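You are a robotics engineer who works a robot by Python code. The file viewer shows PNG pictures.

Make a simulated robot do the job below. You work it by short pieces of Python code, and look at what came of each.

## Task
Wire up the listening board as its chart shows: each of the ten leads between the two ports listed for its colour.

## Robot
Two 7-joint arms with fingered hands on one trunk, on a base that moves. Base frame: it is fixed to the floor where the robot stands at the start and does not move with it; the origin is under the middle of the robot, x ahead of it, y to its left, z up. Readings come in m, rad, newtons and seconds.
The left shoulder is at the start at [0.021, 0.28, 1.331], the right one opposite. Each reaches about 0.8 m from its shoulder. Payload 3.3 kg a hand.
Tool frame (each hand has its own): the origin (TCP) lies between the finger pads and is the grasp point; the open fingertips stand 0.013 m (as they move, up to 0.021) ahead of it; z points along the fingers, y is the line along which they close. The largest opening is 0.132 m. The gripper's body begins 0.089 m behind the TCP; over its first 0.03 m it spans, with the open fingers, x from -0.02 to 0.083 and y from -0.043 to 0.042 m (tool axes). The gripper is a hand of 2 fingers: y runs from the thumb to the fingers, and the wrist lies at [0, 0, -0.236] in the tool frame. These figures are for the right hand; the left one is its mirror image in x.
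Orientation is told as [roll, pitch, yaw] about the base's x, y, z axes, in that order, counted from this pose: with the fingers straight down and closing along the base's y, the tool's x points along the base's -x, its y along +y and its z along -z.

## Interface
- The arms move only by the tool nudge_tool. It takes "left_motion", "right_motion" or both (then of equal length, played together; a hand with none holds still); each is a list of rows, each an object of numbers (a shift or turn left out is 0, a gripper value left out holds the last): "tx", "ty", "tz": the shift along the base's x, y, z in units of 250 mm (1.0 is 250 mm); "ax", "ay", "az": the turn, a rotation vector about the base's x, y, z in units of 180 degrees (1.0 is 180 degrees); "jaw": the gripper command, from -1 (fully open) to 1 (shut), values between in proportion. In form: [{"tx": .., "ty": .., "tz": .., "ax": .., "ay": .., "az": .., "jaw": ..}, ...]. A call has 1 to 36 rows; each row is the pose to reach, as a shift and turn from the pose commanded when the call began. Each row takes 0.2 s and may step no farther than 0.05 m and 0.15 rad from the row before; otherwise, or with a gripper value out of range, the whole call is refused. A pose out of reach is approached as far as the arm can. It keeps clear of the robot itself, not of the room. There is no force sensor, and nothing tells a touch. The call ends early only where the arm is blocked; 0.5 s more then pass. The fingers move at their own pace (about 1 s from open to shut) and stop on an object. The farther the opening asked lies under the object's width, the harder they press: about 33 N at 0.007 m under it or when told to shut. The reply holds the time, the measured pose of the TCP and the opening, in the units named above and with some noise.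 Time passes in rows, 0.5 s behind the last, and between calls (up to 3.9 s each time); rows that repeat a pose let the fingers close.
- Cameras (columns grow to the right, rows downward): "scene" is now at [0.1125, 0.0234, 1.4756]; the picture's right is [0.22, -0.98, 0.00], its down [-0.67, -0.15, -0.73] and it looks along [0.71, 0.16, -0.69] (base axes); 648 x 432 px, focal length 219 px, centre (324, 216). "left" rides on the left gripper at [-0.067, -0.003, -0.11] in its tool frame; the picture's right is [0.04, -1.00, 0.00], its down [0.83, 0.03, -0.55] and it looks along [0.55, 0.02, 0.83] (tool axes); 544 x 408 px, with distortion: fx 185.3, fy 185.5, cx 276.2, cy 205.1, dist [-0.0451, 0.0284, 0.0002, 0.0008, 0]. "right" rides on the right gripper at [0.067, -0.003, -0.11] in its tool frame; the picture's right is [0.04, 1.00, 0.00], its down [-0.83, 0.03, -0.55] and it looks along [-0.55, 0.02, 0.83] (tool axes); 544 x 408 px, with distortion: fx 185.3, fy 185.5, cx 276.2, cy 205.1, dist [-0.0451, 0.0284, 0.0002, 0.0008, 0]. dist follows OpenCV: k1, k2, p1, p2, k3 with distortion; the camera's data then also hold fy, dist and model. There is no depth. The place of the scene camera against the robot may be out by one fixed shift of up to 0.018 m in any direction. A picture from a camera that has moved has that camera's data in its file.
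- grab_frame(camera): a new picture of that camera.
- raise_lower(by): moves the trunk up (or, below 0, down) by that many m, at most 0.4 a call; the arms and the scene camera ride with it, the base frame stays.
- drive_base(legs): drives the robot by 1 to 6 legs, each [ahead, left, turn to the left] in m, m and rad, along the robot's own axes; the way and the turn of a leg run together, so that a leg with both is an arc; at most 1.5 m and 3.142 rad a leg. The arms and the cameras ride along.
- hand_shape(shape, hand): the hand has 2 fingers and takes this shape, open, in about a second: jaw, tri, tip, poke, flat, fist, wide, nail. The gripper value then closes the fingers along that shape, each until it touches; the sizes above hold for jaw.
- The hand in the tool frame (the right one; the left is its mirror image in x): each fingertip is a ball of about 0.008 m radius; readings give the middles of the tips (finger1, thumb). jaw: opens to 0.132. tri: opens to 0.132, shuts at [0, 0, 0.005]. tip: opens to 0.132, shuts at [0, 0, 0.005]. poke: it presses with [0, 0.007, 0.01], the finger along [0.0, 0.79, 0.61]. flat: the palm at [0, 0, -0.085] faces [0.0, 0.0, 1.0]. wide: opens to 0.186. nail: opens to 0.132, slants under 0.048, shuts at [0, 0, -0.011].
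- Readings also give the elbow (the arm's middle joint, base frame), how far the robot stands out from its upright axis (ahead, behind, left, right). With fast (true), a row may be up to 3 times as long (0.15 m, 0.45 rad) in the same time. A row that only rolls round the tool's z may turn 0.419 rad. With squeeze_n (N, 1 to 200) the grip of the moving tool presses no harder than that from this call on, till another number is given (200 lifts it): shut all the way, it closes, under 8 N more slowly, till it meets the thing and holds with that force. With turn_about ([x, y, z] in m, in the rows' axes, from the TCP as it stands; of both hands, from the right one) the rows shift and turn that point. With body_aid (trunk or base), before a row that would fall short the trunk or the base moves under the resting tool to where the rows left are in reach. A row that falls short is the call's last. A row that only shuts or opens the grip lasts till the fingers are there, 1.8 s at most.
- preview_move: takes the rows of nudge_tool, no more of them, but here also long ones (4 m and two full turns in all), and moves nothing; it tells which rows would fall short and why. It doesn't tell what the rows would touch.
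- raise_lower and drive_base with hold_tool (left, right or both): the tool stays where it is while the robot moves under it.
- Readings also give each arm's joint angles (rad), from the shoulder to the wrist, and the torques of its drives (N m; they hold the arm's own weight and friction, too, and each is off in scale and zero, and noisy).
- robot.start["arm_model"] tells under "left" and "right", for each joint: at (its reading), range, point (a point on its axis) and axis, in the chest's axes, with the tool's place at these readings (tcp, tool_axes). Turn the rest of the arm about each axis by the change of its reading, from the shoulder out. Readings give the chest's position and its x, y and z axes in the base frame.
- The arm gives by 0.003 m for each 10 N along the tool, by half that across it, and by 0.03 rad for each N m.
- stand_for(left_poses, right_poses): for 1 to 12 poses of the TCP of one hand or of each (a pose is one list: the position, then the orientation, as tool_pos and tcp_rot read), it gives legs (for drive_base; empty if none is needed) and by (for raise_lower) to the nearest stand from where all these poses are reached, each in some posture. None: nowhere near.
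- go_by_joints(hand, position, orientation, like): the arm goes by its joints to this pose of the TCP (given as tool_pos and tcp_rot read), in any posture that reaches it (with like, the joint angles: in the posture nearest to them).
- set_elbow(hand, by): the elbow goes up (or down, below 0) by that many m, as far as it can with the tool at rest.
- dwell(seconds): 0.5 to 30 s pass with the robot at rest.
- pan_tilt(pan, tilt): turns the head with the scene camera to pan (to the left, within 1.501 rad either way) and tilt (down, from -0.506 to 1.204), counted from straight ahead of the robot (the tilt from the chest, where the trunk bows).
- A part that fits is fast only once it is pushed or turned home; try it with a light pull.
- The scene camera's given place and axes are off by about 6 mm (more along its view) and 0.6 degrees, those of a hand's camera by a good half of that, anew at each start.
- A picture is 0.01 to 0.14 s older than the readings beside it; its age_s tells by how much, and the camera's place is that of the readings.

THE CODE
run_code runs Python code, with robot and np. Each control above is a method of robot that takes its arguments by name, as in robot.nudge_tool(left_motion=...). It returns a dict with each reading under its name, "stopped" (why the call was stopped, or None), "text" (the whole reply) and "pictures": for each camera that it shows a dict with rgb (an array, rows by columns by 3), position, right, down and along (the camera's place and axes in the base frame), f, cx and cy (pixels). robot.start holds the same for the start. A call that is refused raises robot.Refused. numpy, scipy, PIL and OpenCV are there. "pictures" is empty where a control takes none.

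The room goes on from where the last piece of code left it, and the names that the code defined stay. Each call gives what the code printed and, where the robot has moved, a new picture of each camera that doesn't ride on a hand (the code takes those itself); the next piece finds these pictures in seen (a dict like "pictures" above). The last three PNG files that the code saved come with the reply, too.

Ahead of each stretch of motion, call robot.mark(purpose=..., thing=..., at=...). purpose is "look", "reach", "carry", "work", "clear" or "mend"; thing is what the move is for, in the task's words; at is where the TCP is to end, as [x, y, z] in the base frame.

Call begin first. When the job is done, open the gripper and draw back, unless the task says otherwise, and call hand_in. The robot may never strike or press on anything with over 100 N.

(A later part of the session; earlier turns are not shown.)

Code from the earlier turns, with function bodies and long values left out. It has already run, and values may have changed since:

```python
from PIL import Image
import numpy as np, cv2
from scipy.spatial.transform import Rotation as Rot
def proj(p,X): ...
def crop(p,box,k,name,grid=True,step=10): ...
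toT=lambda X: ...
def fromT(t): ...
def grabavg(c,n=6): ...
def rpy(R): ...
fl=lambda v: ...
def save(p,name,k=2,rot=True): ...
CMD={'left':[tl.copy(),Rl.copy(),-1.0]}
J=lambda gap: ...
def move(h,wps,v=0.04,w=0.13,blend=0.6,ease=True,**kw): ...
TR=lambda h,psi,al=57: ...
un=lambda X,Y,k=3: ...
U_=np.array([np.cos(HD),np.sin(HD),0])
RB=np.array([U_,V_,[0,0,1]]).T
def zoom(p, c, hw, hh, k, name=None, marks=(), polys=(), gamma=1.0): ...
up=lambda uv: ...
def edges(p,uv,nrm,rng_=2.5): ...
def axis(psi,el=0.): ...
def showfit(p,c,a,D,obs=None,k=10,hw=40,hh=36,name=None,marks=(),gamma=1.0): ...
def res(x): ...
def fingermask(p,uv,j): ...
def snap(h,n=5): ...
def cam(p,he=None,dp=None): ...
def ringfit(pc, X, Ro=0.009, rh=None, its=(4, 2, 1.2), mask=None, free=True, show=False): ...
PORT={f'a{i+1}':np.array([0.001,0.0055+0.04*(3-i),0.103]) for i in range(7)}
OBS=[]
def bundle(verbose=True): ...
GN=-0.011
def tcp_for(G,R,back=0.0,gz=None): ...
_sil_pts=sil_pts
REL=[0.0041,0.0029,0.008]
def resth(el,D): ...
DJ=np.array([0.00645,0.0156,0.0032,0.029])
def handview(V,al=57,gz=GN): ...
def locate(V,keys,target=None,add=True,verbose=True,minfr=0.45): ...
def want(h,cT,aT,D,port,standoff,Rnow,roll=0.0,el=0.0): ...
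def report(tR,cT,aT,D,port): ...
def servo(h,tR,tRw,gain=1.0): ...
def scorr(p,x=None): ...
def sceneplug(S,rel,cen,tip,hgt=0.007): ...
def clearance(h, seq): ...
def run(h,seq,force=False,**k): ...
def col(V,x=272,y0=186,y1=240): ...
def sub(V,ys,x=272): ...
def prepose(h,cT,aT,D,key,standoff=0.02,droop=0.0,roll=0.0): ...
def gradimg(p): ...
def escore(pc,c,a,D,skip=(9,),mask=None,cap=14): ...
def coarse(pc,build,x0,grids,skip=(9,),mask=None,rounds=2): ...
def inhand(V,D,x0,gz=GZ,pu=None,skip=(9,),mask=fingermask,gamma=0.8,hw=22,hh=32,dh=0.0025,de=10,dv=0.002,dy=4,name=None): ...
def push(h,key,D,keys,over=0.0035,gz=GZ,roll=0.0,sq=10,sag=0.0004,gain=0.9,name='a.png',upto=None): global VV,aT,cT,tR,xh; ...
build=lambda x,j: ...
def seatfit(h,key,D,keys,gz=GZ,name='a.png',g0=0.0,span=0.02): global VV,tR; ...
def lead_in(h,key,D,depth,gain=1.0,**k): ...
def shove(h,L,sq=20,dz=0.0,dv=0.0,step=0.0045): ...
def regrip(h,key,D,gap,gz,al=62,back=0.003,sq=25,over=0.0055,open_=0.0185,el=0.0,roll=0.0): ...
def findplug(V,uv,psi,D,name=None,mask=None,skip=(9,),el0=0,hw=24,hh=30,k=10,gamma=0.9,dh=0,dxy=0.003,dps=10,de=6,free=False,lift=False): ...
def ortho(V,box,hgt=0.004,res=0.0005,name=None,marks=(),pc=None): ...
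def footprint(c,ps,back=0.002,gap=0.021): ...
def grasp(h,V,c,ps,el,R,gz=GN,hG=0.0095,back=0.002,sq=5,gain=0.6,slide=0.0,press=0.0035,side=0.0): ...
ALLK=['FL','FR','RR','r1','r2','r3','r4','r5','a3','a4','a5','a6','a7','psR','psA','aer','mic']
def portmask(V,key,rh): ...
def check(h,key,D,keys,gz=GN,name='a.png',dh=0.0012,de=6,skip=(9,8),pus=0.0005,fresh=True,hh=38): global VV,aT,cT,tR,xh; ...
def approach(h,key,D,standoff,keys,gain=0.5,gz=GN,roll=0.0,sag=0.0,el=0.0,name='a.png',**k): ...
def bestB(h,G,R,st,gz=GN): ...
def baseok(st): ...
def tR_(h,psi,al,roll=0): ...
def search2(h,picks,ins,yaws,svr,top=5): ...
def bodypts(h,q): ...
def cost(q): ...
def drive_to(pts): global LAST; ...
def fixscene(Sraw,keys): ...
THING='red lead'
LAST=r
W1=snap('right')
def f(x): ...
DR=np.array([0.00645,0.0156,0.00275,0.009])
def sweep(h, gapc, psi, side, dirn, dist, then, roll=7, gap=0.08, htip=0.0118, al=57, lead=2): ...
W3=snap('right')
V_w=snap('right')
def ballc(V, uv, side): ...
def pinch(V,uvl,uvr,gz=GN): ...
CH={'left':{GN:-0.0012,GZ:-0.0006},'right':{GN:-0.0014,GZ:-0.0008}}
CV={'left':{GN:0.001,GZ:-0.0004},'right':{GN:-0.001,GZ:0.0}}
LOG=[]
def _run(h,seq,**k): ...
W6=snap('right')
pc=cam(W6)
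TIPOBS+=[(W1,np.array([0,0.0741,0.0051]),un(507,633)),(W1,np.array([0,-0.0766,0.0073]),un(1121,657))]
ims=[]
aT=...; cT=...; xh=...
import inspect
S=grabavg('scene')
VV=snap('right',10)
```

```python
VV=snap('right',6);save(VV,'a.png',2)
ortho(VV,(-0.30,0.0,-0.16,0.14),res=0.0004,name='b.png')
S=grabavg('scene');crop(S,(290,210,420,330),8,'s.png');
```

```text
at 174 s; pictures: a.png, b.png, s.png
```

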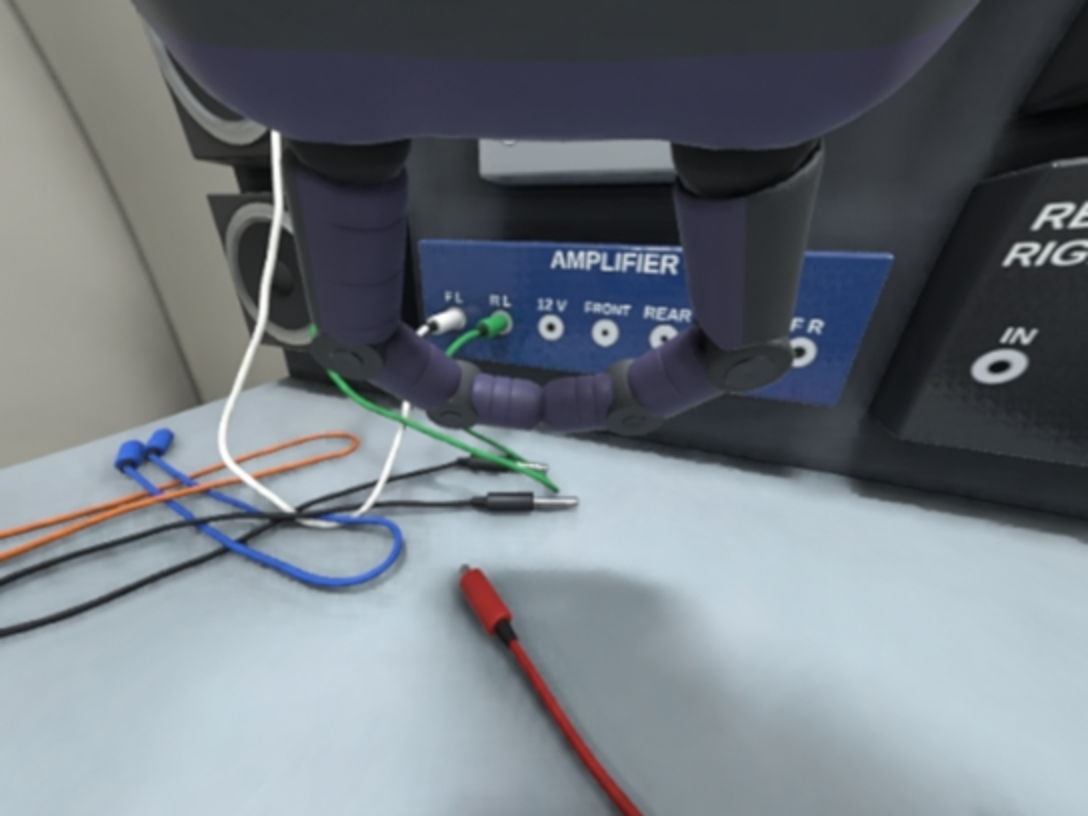

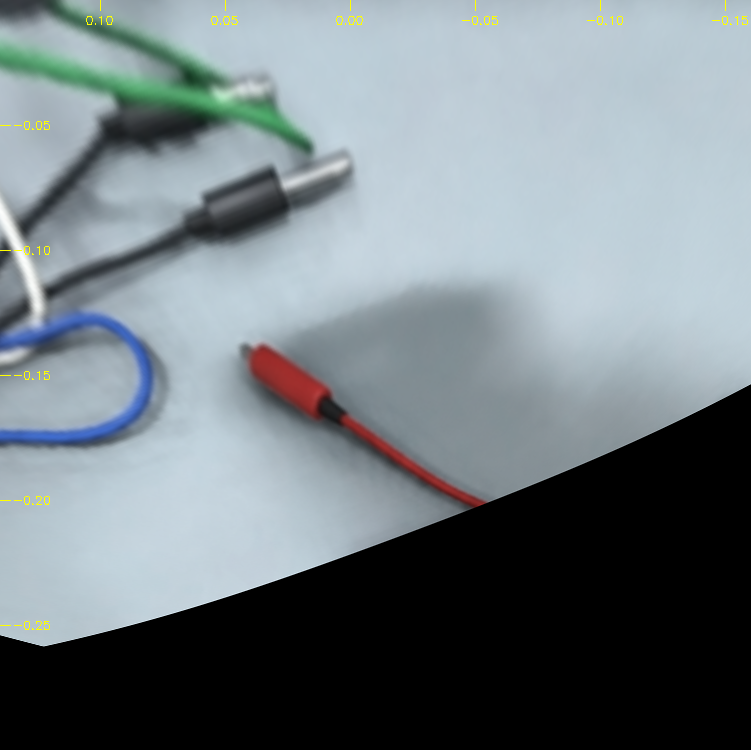

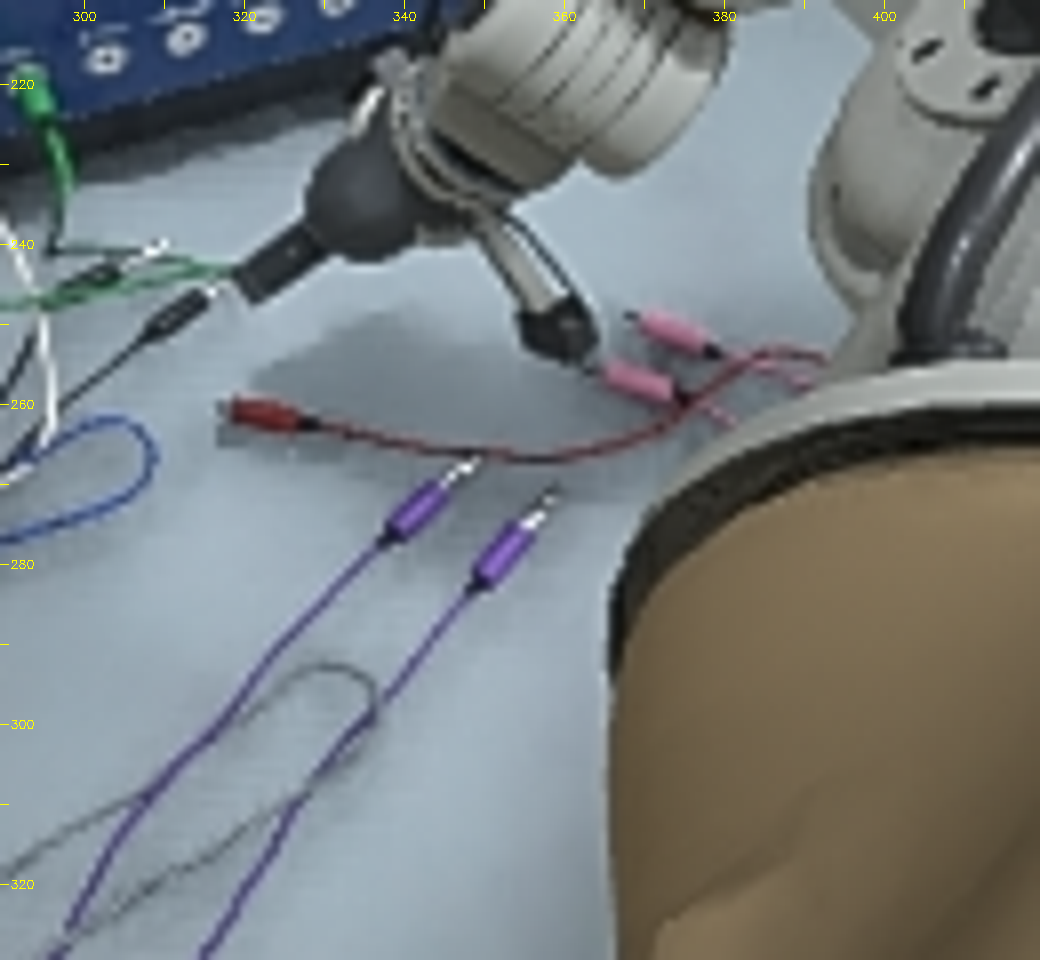

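```python
print(type(LOG),len(LOG),type(LOG[-1]))
for r in LOG[-45:]:
    try:
        print(round(r['clock'],1), 'L',r['left_shape'],r['left_finger_gap'],'R',r['right_shape'],r['right_finger_gap'],toT(np.array(r['left_tool_pos'])).round(4),toT(np.array(r['right_tool_pos'])).round(4),r['left_fingertips'] if r['clock']<150 else r['right_fingertips'])
    except Exception as e: print('x',e,str(r)[:200]);break
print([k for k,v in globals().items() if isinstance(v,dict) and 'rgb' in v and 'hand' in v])
```

```text
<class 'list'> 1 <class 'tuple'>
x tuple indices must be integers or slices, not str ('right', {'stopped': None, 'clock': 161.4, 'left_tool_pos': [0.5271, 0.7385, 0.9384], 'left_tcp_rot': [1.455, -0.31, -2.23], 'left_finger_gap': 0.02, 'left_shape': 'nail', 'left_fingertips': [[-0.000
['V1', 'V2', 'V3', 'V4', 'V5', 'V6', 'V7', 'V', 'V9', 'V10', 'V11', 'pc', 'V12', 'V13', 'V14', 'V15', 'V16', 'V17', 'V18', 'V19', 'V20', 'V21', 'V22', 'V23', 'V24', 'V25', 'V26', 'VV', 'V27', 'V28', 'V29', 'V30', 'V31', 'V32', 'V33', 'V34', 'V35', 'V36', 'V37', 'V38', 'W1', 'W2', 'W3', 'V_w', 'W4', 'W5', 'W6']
at 174 s; pictures: none, as the robot has not moved
```

```python
names=[k for k,v in globals().items() if isinstance(v,dict) and 'rgb' in v and 'hand' in v and k not in('V','pc','VV')]
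ims=[]
for k in names:
    v=globals()[k];im=zoom(v,(272,203),55,30,2,gamma=0.7).copy();cv2.putText(im,k,(5,110),0,0.5,(255,0,0),2);ims.append(im)
while len(ims)%6:ims.append(ims[0]*0)
Image.fromarray(np.vstack([np.hstack(ims[i:i+6]) for i in range(0,len(ims),6)])).save('a.png')
```

```text
at 174 s; pictures: a.png
```

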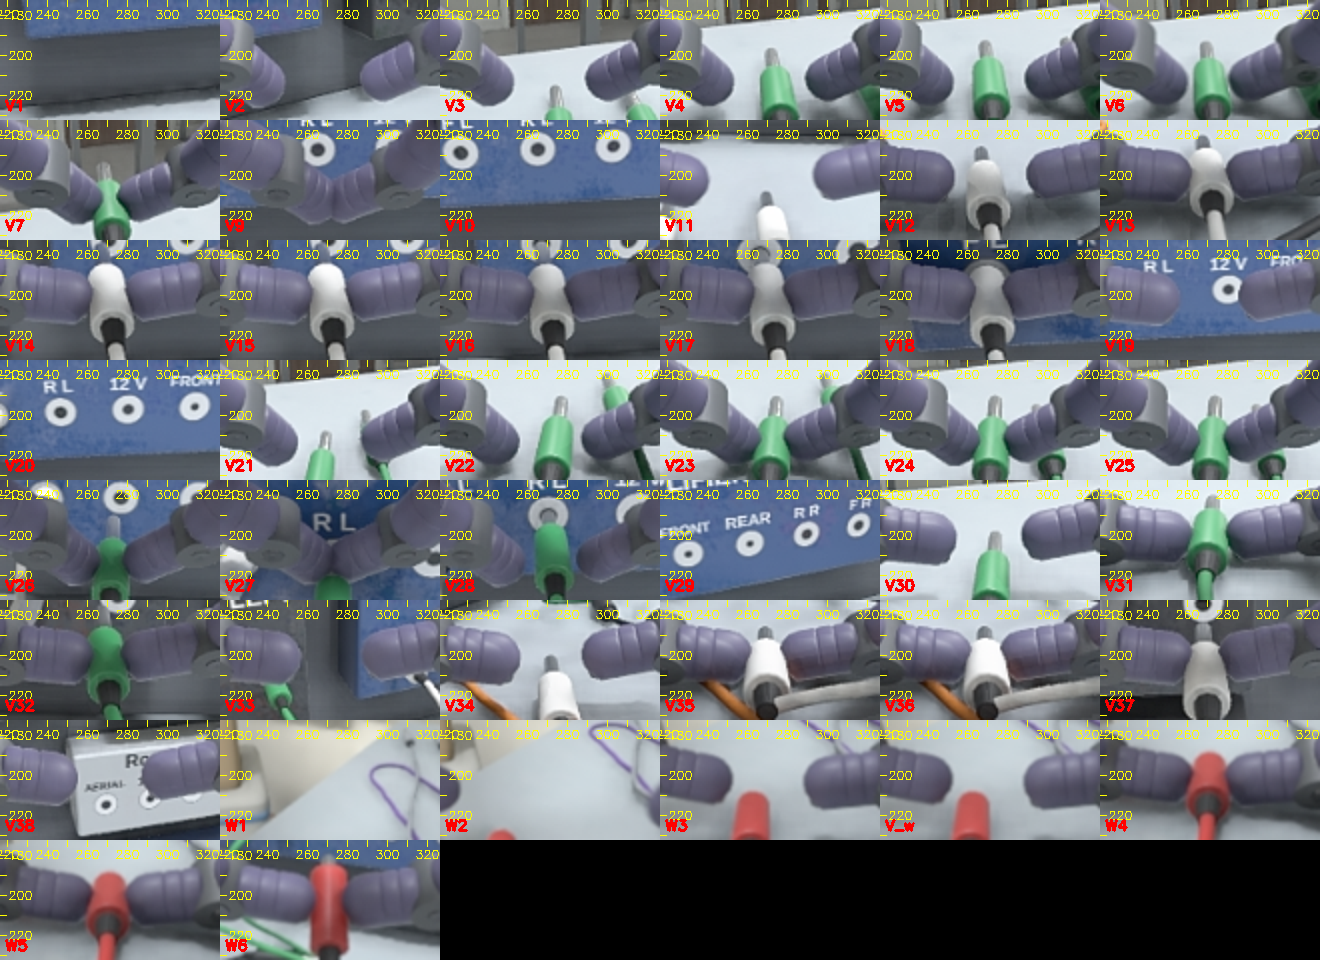

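```python
ims=[zoom(globals()[k],(272,205),48,24,13,gamma=0.7) for k in('V30','V34')]
Image.fromarray(np.vstack(ims)).save('a.png')
ims=[zoom(globals()[k],(272,205),48,24,13,gamma=0.6) for k in('V19','V21')]
Image.fromarray(np.vstack(ims)).save('b.png')
ims=[zoom(globals()[k],(272,205),48,24,13,gamma=0.6) for k in('V33','W3')]
Image.fromarray(np.vstack(ims)).save('c.png')
```

```text
at 174 s; pictures: a.png, b.png, c.png
```

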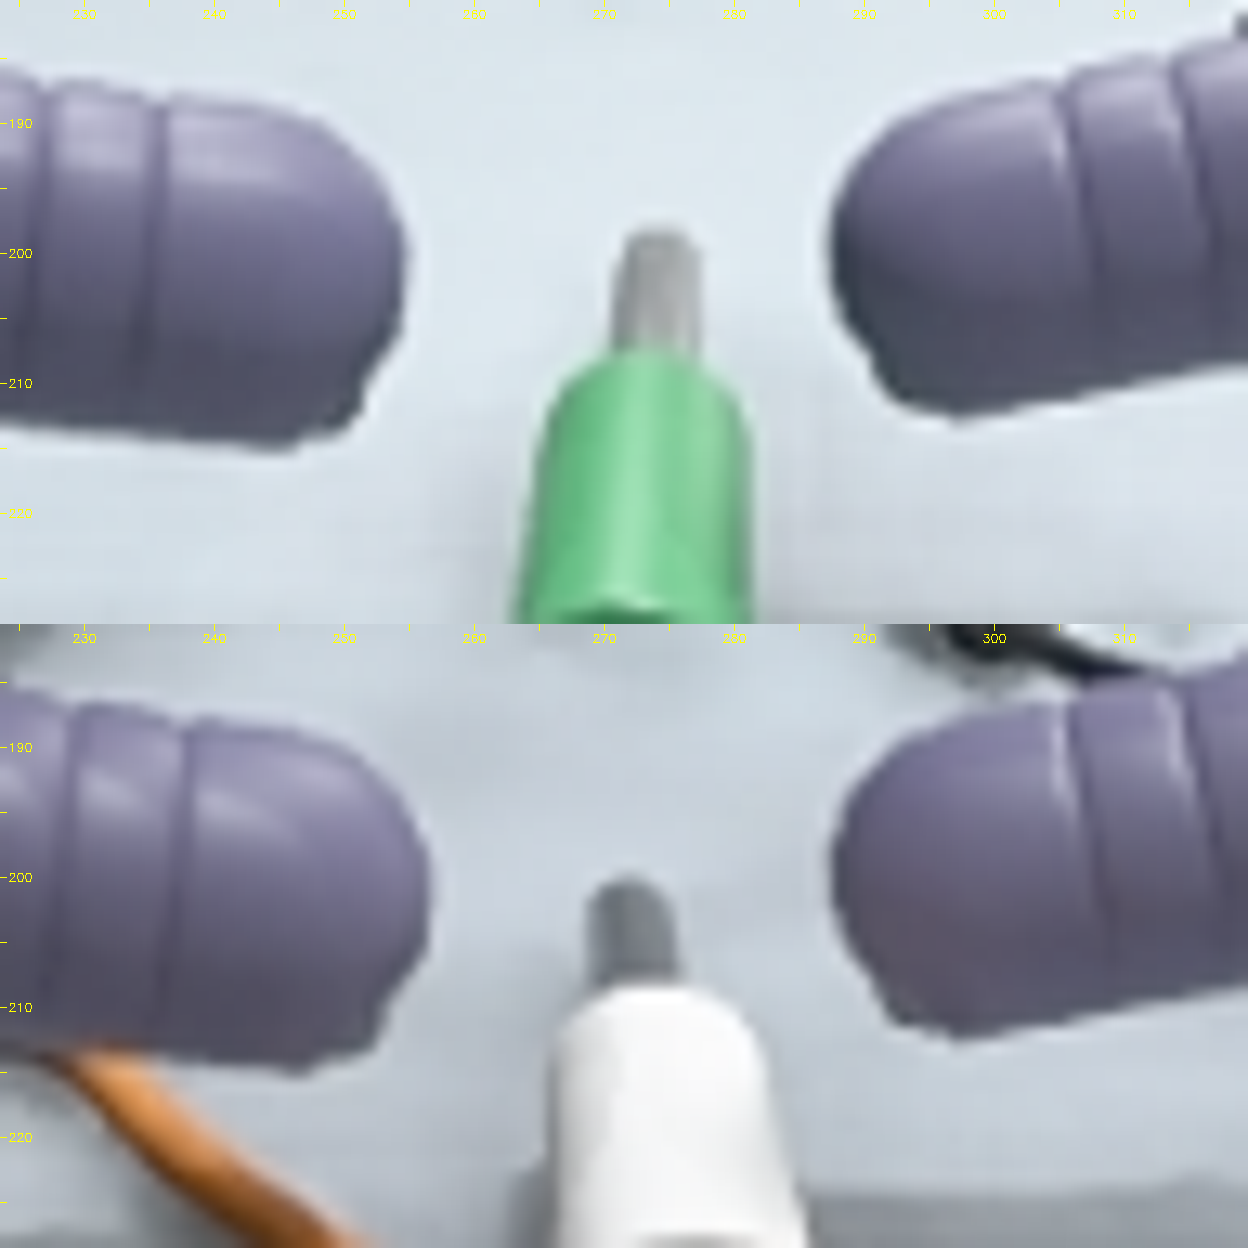

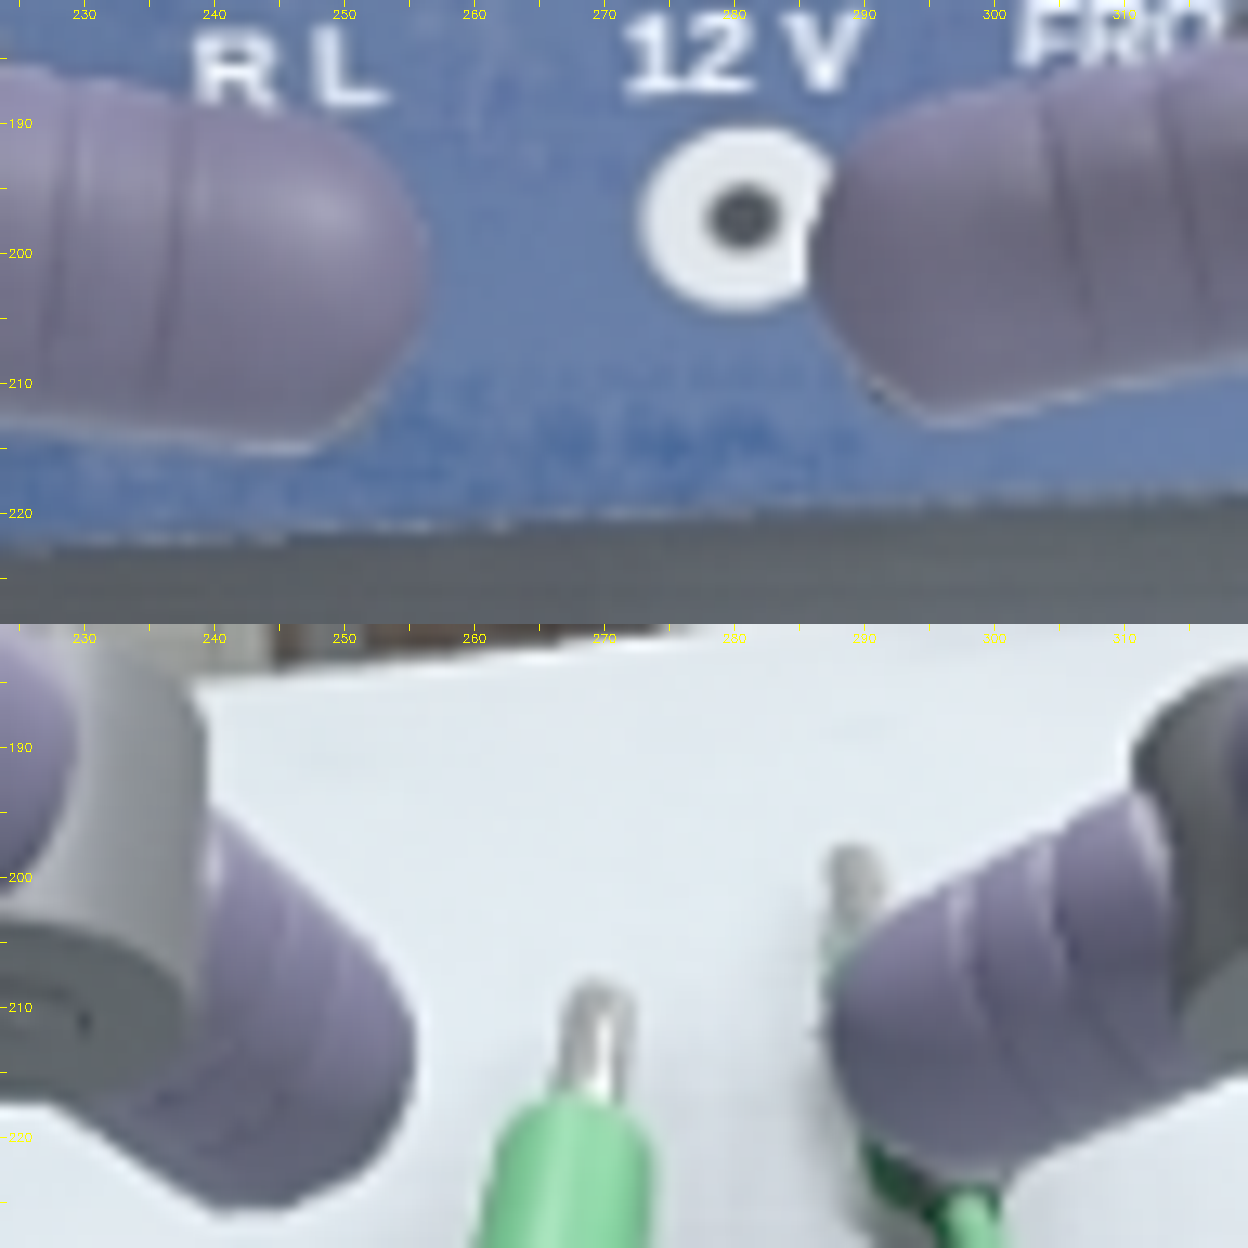

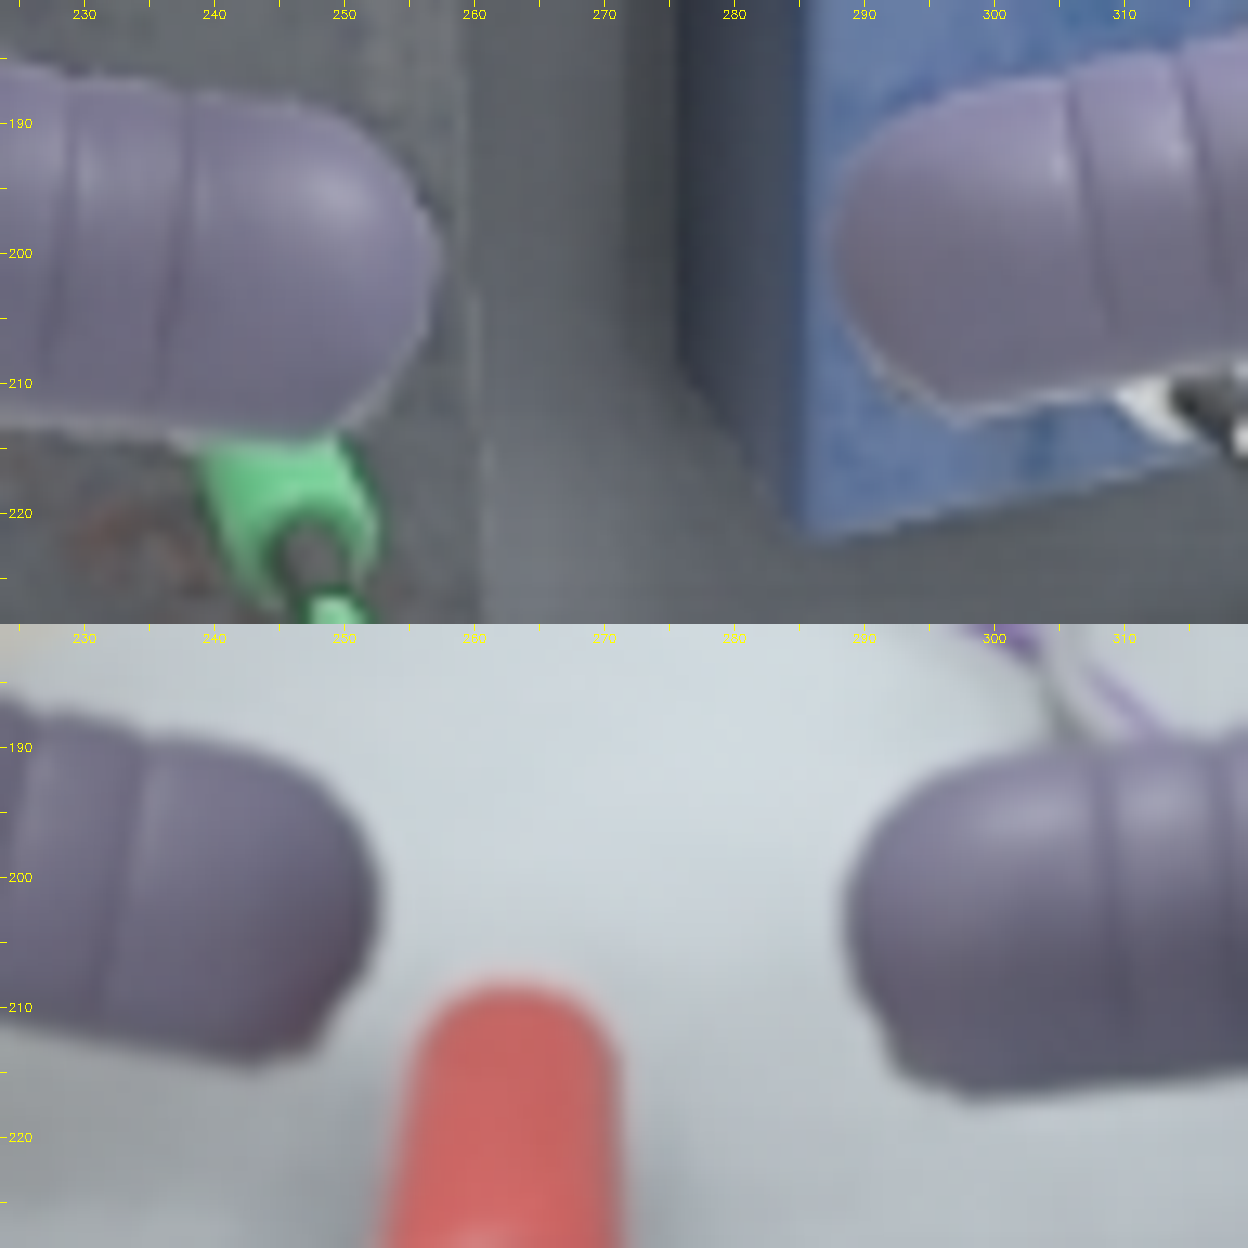

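```python
for k in ['V13','V14','V15','V16','V17','V31','V32','V35','V36','V37','W4','W5','W6']:
    v=globals()[k];D=DR if k[0]=='W' else DJ
    try:
        print(k,v.get('clock'),end=' ')
        x0=[0.002,CV[v['hand']][GN],-0.004,0,np.radians(35 if k=='W6' else 4)]
        if k=='W6':x0[0]=0.005;x0[2]=-0.007
        _=inhand(v,D,x0,gz=GN,pu=(x0[0],0.003),skip=(9,8))
    except Exception as e:print('err',e)
c,ps,el,im=findplug(VV,(243,298),57,DR,name='a.png',skip=(9,8),dxy=0.004)
```

```text
V13 None in hand: c(mm) [ 1.97  0.36 -3.01] yaw,el [0.75 0.3 ] rms 0.23 score 41.5
V14 None in hand: c(mm) [ 1.37  0.28 -2.8 ] yaw,el [1.18 8.65] rms 0.22 score 46.5
V15 None in hand: c(mm) [ 1.87  0.29 -3.02] yaw,el [1.3  8.78] rms 0.21 score 45.4
V16 None in hand: c(mm) [ 2.76  0.23 -3.2 ] yaw,el [ 1.48 12.55] rms 0.35 score 46.4
V17 None in hand: c(mm) [ 3.09  0.2  -3.77] yaw,el [ 2.56 13.89] rms 0.3 score 40.3
V31 None in hand: c(mm) [ 5.38  0.01 -4.25] yaw,el [-5.26  0.68] rms 0.25 score 51.1
V32 None in hand: c(mm) [ 2.02  1.15 -3.9 ] yaw,el [-0.31  7.86] rms 0.18 score 35.8
V35 None in hand: c(mm) [ 3.34  0.58 -7.05] yaw,el [-1.01 -1.75] rms 0.28 score 43.7
V36 None in hand: c(mm) [ 1.89  0.74 -6.43] yaw,el [-0.78 -1.88] rms 0.25 score 43.7
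V37 None in hand: c(mm) [-5.49  1.54 -2.49] yaw,el [-1.36 14.66] rms 0.25 score 40.7
W4 None in hand: c(mm) [ 4.65 -1.01 -4.14] yaw,el [-0.03 -0.03] rms 0.09 score 25.6
W5 None in hand: c(mm) [ 4.72 -1.01 -4.18] yaw,el [-0.09 -0.03] rms 0.08 score 25.9
W6 None in hand: c(mm) [ 6.73 -1.06 -7.24] yaw,el [ 2.78 32.65] rms 0.25 score 46.8
plug [-0.1557  0.0219  0.0074] psi,el [54.6 -1.6] [] rms 0.34 score 55.0
at 174 s; pictures: a.png
```

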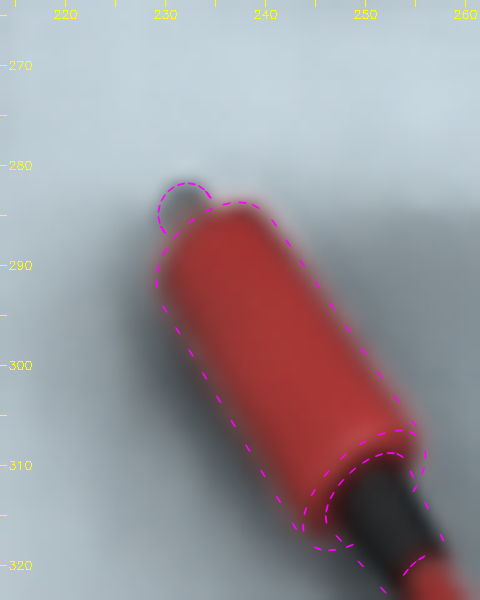

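```python
locate(VV,ALLK,None,add=False)
c,ps,el,im1=findplug(VV,(243,298),55,DR,skip=(9,8),dxy=0.003,free=True,k=12)
c_,ps_,el_,im2=findplug(W3,(262,225),0,DR,skip=(9,8),dxy=0.003,free=True,k=12,dps=1) if False else (0,0,0,zoom(W3,(262,228),24,30,12))
Image.fromarray(np.hstack([im1,im2])).save('a.png')
print(toT(W3['tool'][0]),rpy(W3['tool'][1]))
```

```text
  RR fr=1.00 d=[-0.88 -0.11];  a3 fr=1.00 d=[-0.85 -0.14];  a4 fr=1.00 d=[-0.89 -0.14];  a5 fr=0.60 d=[-0.85  0.02];  a7 fr=0.65 d=[-1.06 -0.09];
plug [-0.1557  0.0225  0.008 ] psi,el [56.7  4. ] [ 6.09 14.55  2.54  8.1 ] rms 0.28 score 55.1
[-0.3236 -0.0472  0.0173] [0.0016803128770481734, -0.5755627727192034, 1.6590276722327113]
at 174 s; pictures: a.png
```

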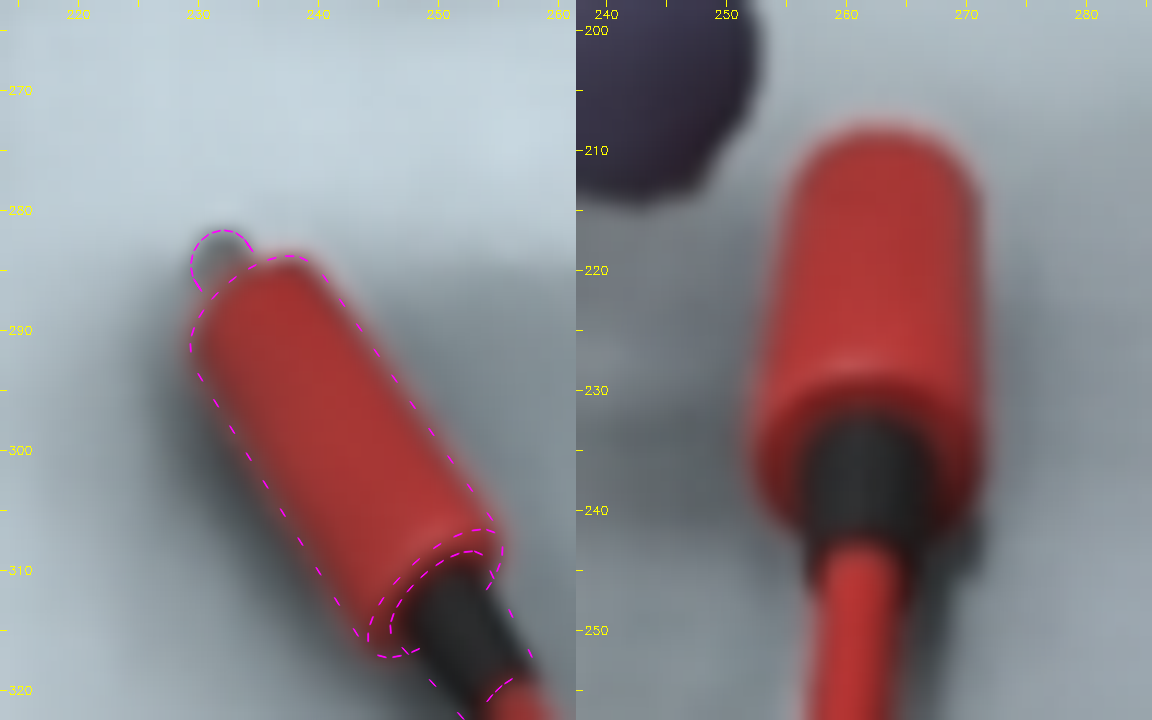

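```python
c_,ps_,el_,im2=findplug(W3,(262,224),106,[0.006,0.015,0.00275,0.009],skip=(9,8,3,4),dxy=0.004,free=True,k=12,dps=8,mask=fingermask)
c_,ps_,el_,im3=findplug(V_w,(262,224),106,[0.006,0.015,0.00275,0.009],skip=(9,8,3,4),dxy=0.004,free=True,k=12,dps=8,mask=fingermask)
Image.fromarray(np.hstack([im2,im3])).save('a.png')
DRb=[0.006,0.015,0.00275,0.009]
for k in ['W4','W5','W6']:
    v=globals()[k]
    x0=[0.002,-0.001,-0.004,0,np.radians(35 if k=='W6' else 0)]
    _=inhand(v,DRb,x0,gz=GN,pu=(x0[0],0.004),skip=(9,8))
```

```text
plug [-0.3269 -0.0511  0.0069] psi,el [111.5   1.7] [ 6.29 14.54  2.75  9.  ] rms 0.14 score 43.5
plug [-0.3269 -0.0511  0.0069] psi,el [111.6   1.6] [ 6.29 14.6   2.75  9.  ] rms 0.15 score 43.6
in hand: c(mm) [-1.56 -1.05 -1.27] yaw,el [ 0.08 -0.18] rms 0.11 score 26.8
in hand: c(mm) [-1.61 -1.03 -1.25] yaw,el [ 0.12 -0.21] rms 0.11 score 27.9
in hand: c(mm) [ 1.23 -1.04 -4.69] yaw,el [ 2.75 32.73] rms 0.3 score 46.4
at 174 s; pictures: a.png
```

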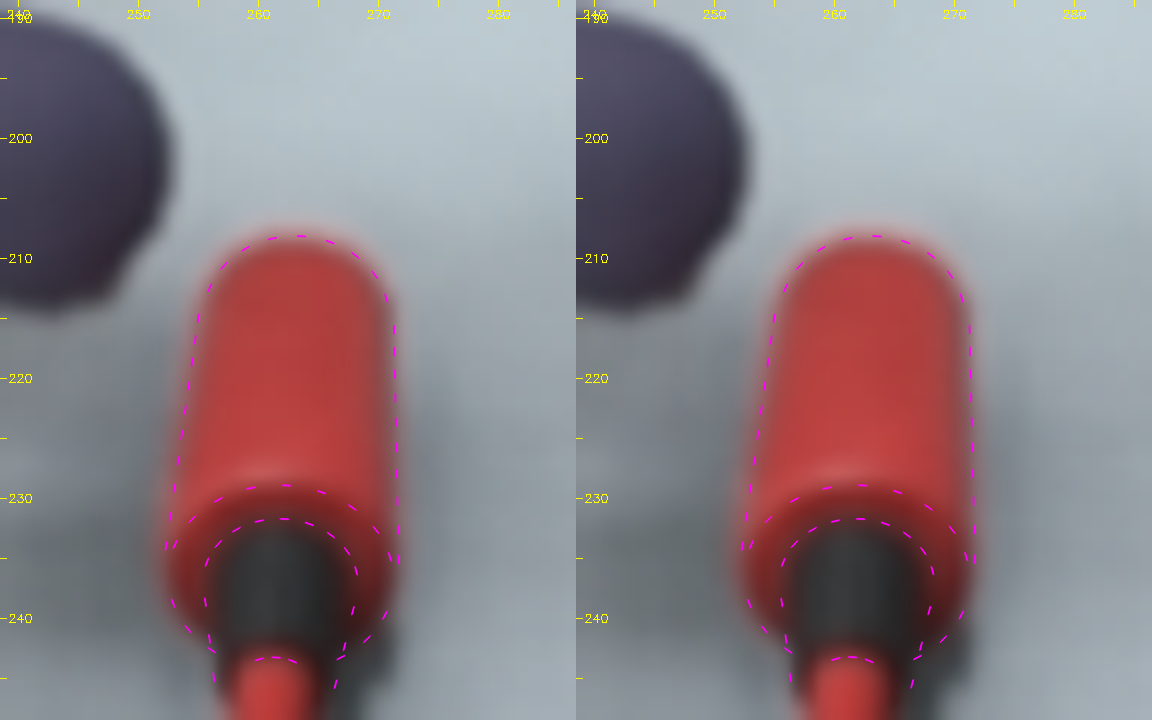

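```python
DR=[0.00622,0.0147,0.00275,0.009]
def hover(h,c,ps,back=0.008,al=56,gap=0.024,hh=0.021,via=(),gz=GN,roll=0,v=0.04,w=0.13,purpose='reach',go=True):
    a=RB.T@axis(np.radians(ps));l=np.array([-a[1],a[0],0]);G=np.array(c,float)-back*a-CV[h][gz]*l;G[2]=hh
    R=Rot.from_rotvec(np.radians(roll)*axis(np.radians(ps))).as_matrix()@TR(h,ps,al);p=tcp_for(G,R,gz=gz)
    wps=list(via)+[(p+[0,0,0.02],R,J(gap)),(p,R,J(gap),0.015)]
    if not go: return wps
    robot.mark(purpose=purpose,thing=THING,at=fl(p));move(h,wps,v=v,w=w);return R
def look(h,c,ps,D,name='a.png',skip=(9,8),dxy=0.004,dps=8,free=False,lift=False,de=6):
    global VV
    VV=snap(h);uv=up(proj(cam(VV),fromT(c)))
    return findplug(VV,uv,ps,D,name=name,mask=fingermask,skip=skip,dxy=dxy,dps=dps,free=free,lift=lift,de=de)
h='right';c=np.array([-0.1557,0.0223,0.007]);ps=55.5
R=hover(h,c,ps,purpose='mend')
c,ps,el,im=look(h,c,ps,DR)
save(VV,'b.png',2)
```

```text
t=175.9 rows=9 T=[-0.1584  0.0221  0.0112] err(mm)=[-0.9  0.8 -0.7] rot=[0.004 0.004 0.004] gap=0.0225 q=[0.674, 1.513, -1.765, 1.679, 0.117, -0.014, -0.23]
plug [-0.1554  0.0233  0.0072] psi,el [55.3  1.9] [] rms 0.19 score 46.5
at 176 s; pictures: scene, a.png, b.png
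```

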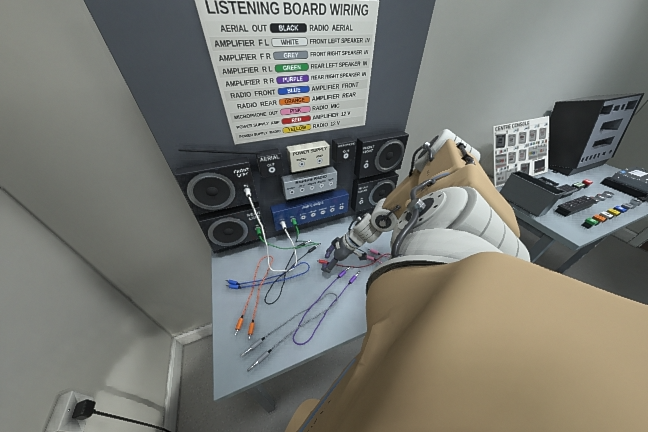

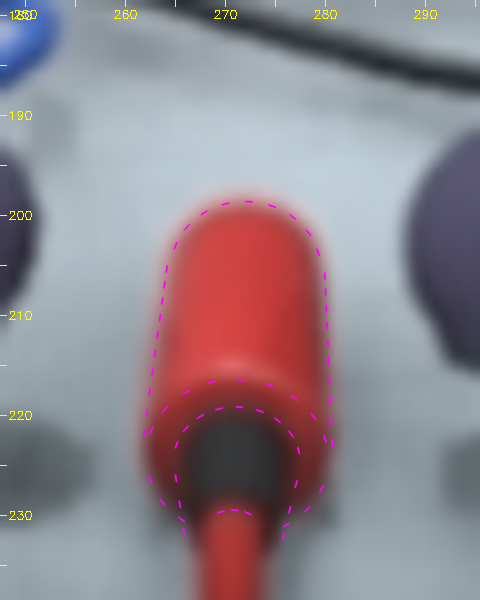

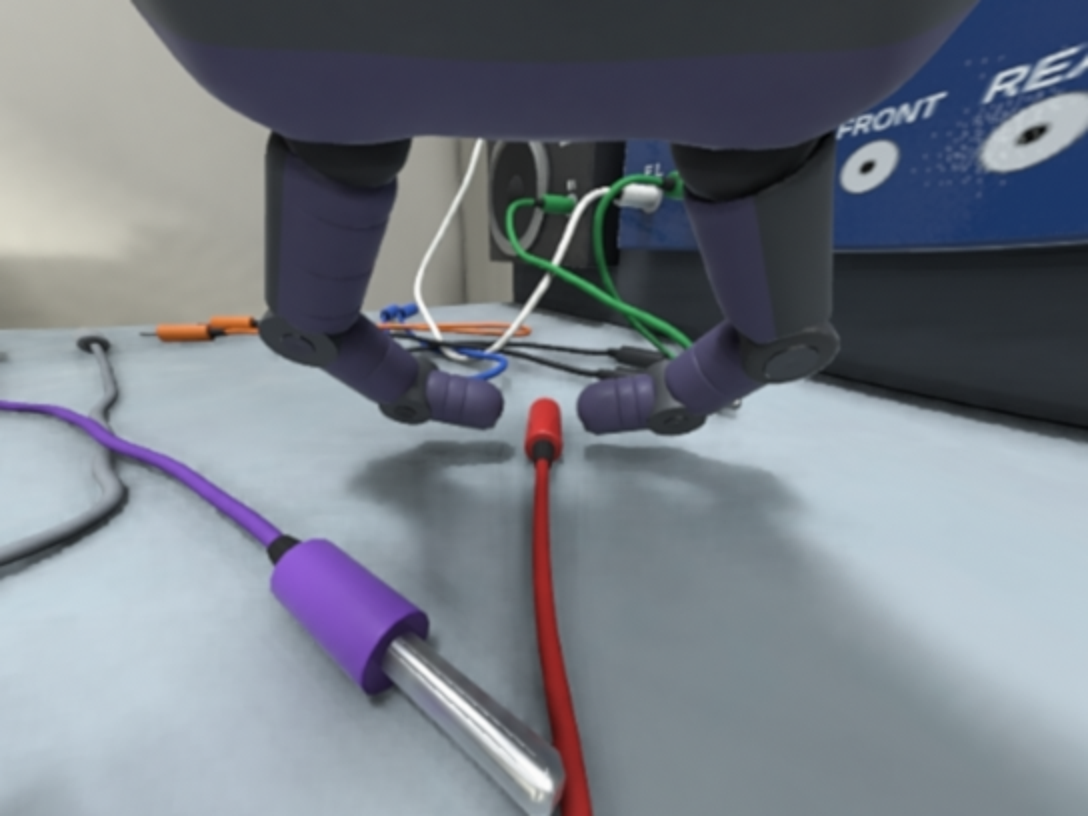

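```python
def Rc_(h,psi,al,roll=0,el=0):
    # hand that holds a plug heading psi; roll about the plug's axis
    return Rot.from_rotvec(np.radians(roll)*axis(np.radians(psi),np.radians(el))).as_matrix()@TR(h,psi,al)
TRp=lambda h,psi,al,roll=0,el=0:Rot.from_rotvec(np.radians(roll)*axis(np.radians(psi),np.radians(el))).as_matrix()@TR(h,psi,al)
def WP(h,G,psi,al,roll=0,el=0,v=None,gz=GN):
    R=TRp(h,psi,al,roll,el);return (tcp_for(np.array(G,float),R,gz=gz),R,None)+((v,) if v else ())
robot.mark(purpose='mend',thing=THING,at=fl(fromT([c[0],c[1],0.0])))
r=grasp(h,VV,c,ps,el,R,hG=0.009,back=0.008,sq=7,press=0)
V0=snap(h,3);cT,aT,xh,im0=inhand(V0,DR,[0.008,-0.001,-0.003,0,0],gz=GN,pu=(0.008,0.001),skip=(9,8))
assert 0.010<r[h+'_finger_gap']<0.0135
pw,Rw=prepose(h,cT,aT,DR,'a3',0.018,droop=-3,roll=np.radians(25))
robot.mark(purpose='carry',thing=THING,at=fl(pw))
G0=toT(CMD[h][0]+CMD[h][1][:,2]*GN)
r=move(h,[WP(h,G0+[0.002,0.003,0.02],ps,56,v=0.012),WP(h,(-0.12,0.075,0.08),54,46,5,10,v=0.025),WP(h,(-0.092,0.118,0.14),48,43,14,13,v=0.025),WP(h,(-0.08,0.07,0.125),18,54,24,v=0.025),(pw,Rw,None,0.015)])
VV=snap(h);tR=locate(VV,ALLK,'a3')
cT,aT,xh,im1=inhand(VV,DR,xh,gz=GN,pu=(xh[0],0.001),skip=(9,8),de=20);report(tR,cT,aT,DR,PORT['a3'])
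Image.fromarray(np.hstack([im0,im1])).save('a.png');save(VV,'b.png',2)
```

```text
t=177.9 rows=7 T=[-0.1567  0.0223 -0.0004] err(mm)=[ 0.   0.1 -0.3] rot=[0.004 0.003 0.001] gap=0.0109 q=[0.654, 1.473, -1.77, 1.634, 0.14, -0.009, -0.223]
[3.63, 12.96, 2.16, 0.63, 0.45, 0.21, -0.08]
in hand: c(mm) [ 8.36 -1.36 -2.46] yaw,el [-0.55  0.96] rms 0.08 score 26.2
t=182.1 rows=18 T=[-0.0445  0.0472  0.0963] err(mm)=[-0.1 -0.6 -1. ] rot=[-0.     0.001  0.001] gap=0.0094 q=[0.801, 1.536, -1.513, 1.724, -0.11, -0.284, 0.803]
  a3 fr=0.72 d=[0.19 0.12];  a4 fr=1.00 d=[0.39 0.19];  a6 fr=0.50 d=[0.62 0.32];  a7 fr=1.00 d=[0.71 0.35];
in hand: c(mm) [ 8.42 -0.67 -1.64] yaw,el [ 0.52 15.38] rms 0.15 score 27.6
tip-port mm (u,v,h) [-19.46  -3.54   6.56] yaw,el [-6.59 16.05] tilt 47.8
at 182 s; pictures: scene, a.png, b.png
```

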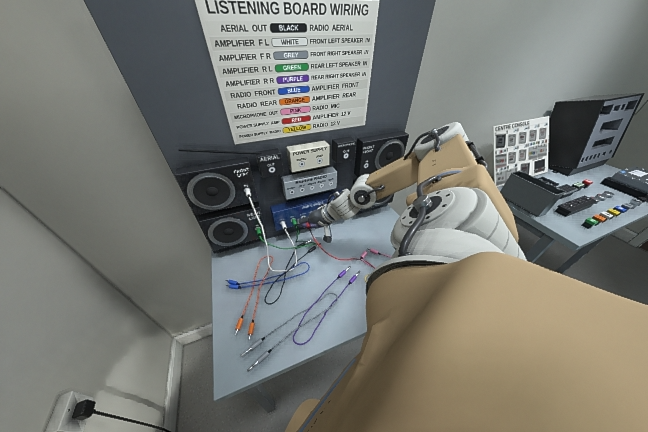

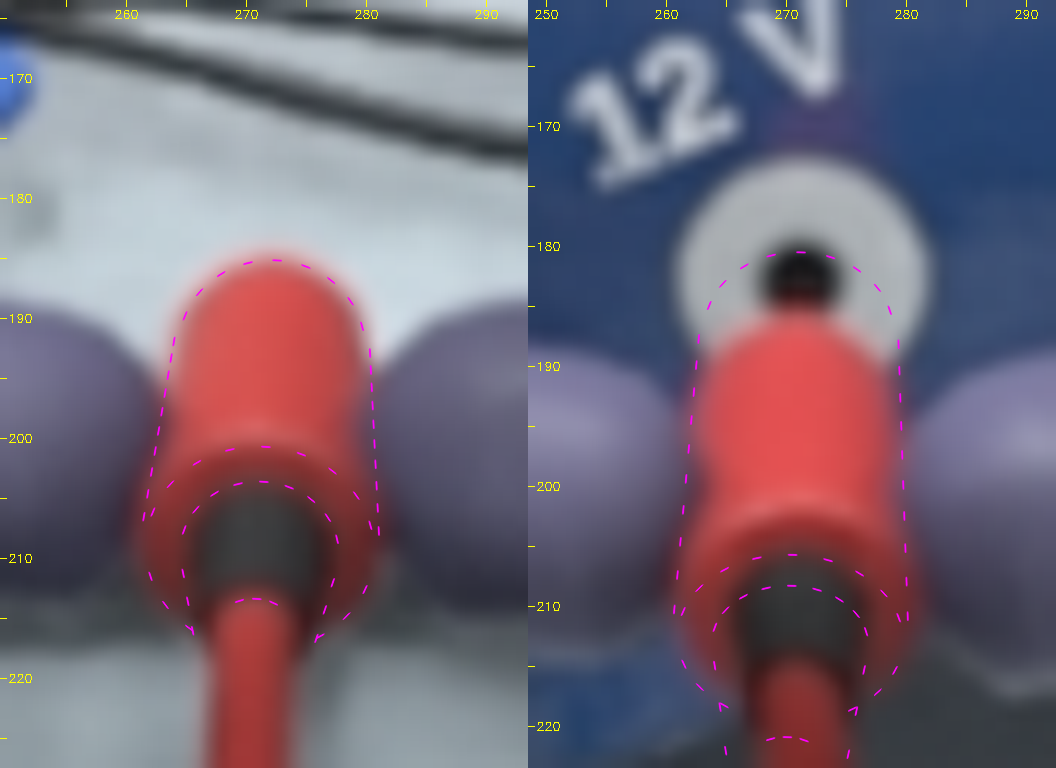

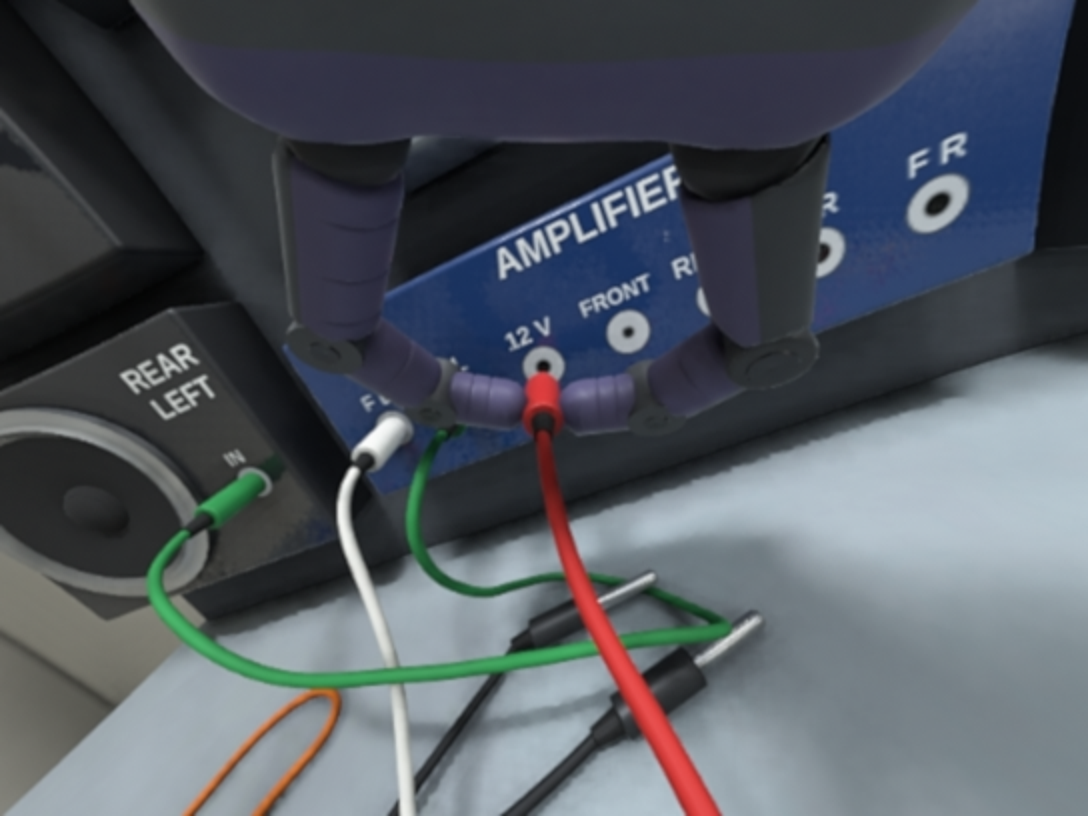

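```python
def chroma(V,rgbdir,gain=1.6):
    # copy of a picture in which edges of the plug's own colour stand out
    W={k:v for k,v in V.items() if not k.startswith('_')};I=V['rgb'].astype(float);d=np.array(rgbdir,float);d-=d.mean();d/=np.linalg.norm(d)
    ch=np.clip((I-I.mean(2,keepdims=True))@d,0,None)
    W['rgb']=np.clip(np.stack([gain*ch,gain*ch,0.5*I.mean(2)],-1),0,255);W['_fm']=np.zeros((408,544),np.uint8);fingermask(V,np.zeros((1,2)),0);W['_fm']=V['_fm'];return W
COL=[1,0,0]
def inh(V,D,x0,key=None,pus=0.0006,de=5,dh=0.001,gz=GN,col=None,skip=(9,8)):
    W=V if col is None else chroma(V,col)
    m=fingermask if (key is None or col is not None) else portmask(V,key,D[2]+0.0004)
    cT,aT,x,im=inhand(W,D,x0,gz=gz,pu=(x0[0],pus),skip=skip,de=de,dh=dh,dv=0.0008,dy=2,mask=m)
    pc,t,Rn=handview(V,gz=gz);im=showfit(pc,fromT(x[:3]),axis(x[3],x[4]),D,k=10,hw=22,hh=30,gamma=0.8)
    return cT,aT,x,im
_=inh(V0,DR,[0.008,-0.001,-0.0025,0,0],col=COL,skip=(9,8,7,3,4))
VV=snap(h);tR=locate(VV,ALLK,'a3',add=False)
cT,aT,xh,im1=inh(VV,DR,[0.008,-0.0007,-0.003,0.0,np.radians(4)],col=COL,skip=(9,8,7,3,4));report(tR,cT,aT,DR,PORT['a3'])
assert -2<np.degrees(xh[4])<10
robot.mark(purpose='carry',thing=THING,at=fl(fromT(PORT['a3'])-0.028*U_))
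pw,Rw=servo(h,tR,want(h,cT,aT,DR,PORT['a3'],0.0035,tR[1],np.radians(25)),0.6)
r=move(h,[(pw,Rw,None)],v=0.008,w=0.06,ease=False)
VV=snap(h);tR=locate(VV,ALLK,'a3')
cT,aT,xh,im2=inh(VV,DR,xh,col=COL,skip=(9,8,7,3,4));report(tR,cT,aT,DR,PORT['a3']);print('actual-cmd',(RB.T@(tR[0]-CMD[h][0])*1e3).round(2))
Image.fromarray(np.hstack([_[3],im1,im2])).save('a.png')
```

```text
in hand: c(mm) [ 8.66 -1.36 -3.34] yaw,el [-0.31  4.79] rms 0.21 score 31.3
  a3 fr=0.72 d=[0.19 0.1 ];  a4 fr=1.00 d=[0.39 0.19];  a6 fr=0.50 d=[0.62 0.31];  a7 fr=1.00 d=[0.74 0.34];
in hand: c(mm) [ 8.36 -1.23 -4.  ] yaw,el [2.85 5.68] rms 0.16 score 27.0
tip-port mm (u,v,h) [-18.67  -0.51   1.07] yaw,el [-0.2   8.29] tilt 47.8
t=183.2 rows=3 T=[-0.0301  0.0479  0.0991] err(mm)=[ 0.3  0.2 -0.5] rot=[ 0.002 -0.001 -0.002] gap=0.0079 q=[0.895, 1.489, -1.429, 1.573, -0.398, -0.101, 0.866]
  a3 fr=0.68 d=[0.61 0.99];  a4 fr=1.00 d=[0.81 1.02];  a6 fr=1.00 d=[1.13 1.16];  a7 fr=1.00 d=[1.36 1.26];
in hand: c(mm) [ 8.37  0.9  -0.8 ] yaw,el [ 8.85 18.15] rms 0.09 score 26.7
tip-port mm (u,v,h) [-3.9   0.36  9.15] yaw,el [-0.33 13.91] tilt 54.4
actual-cmd [-0.4  -0.57 -0.93]
at 183 s; pictures: scene, a.png
```

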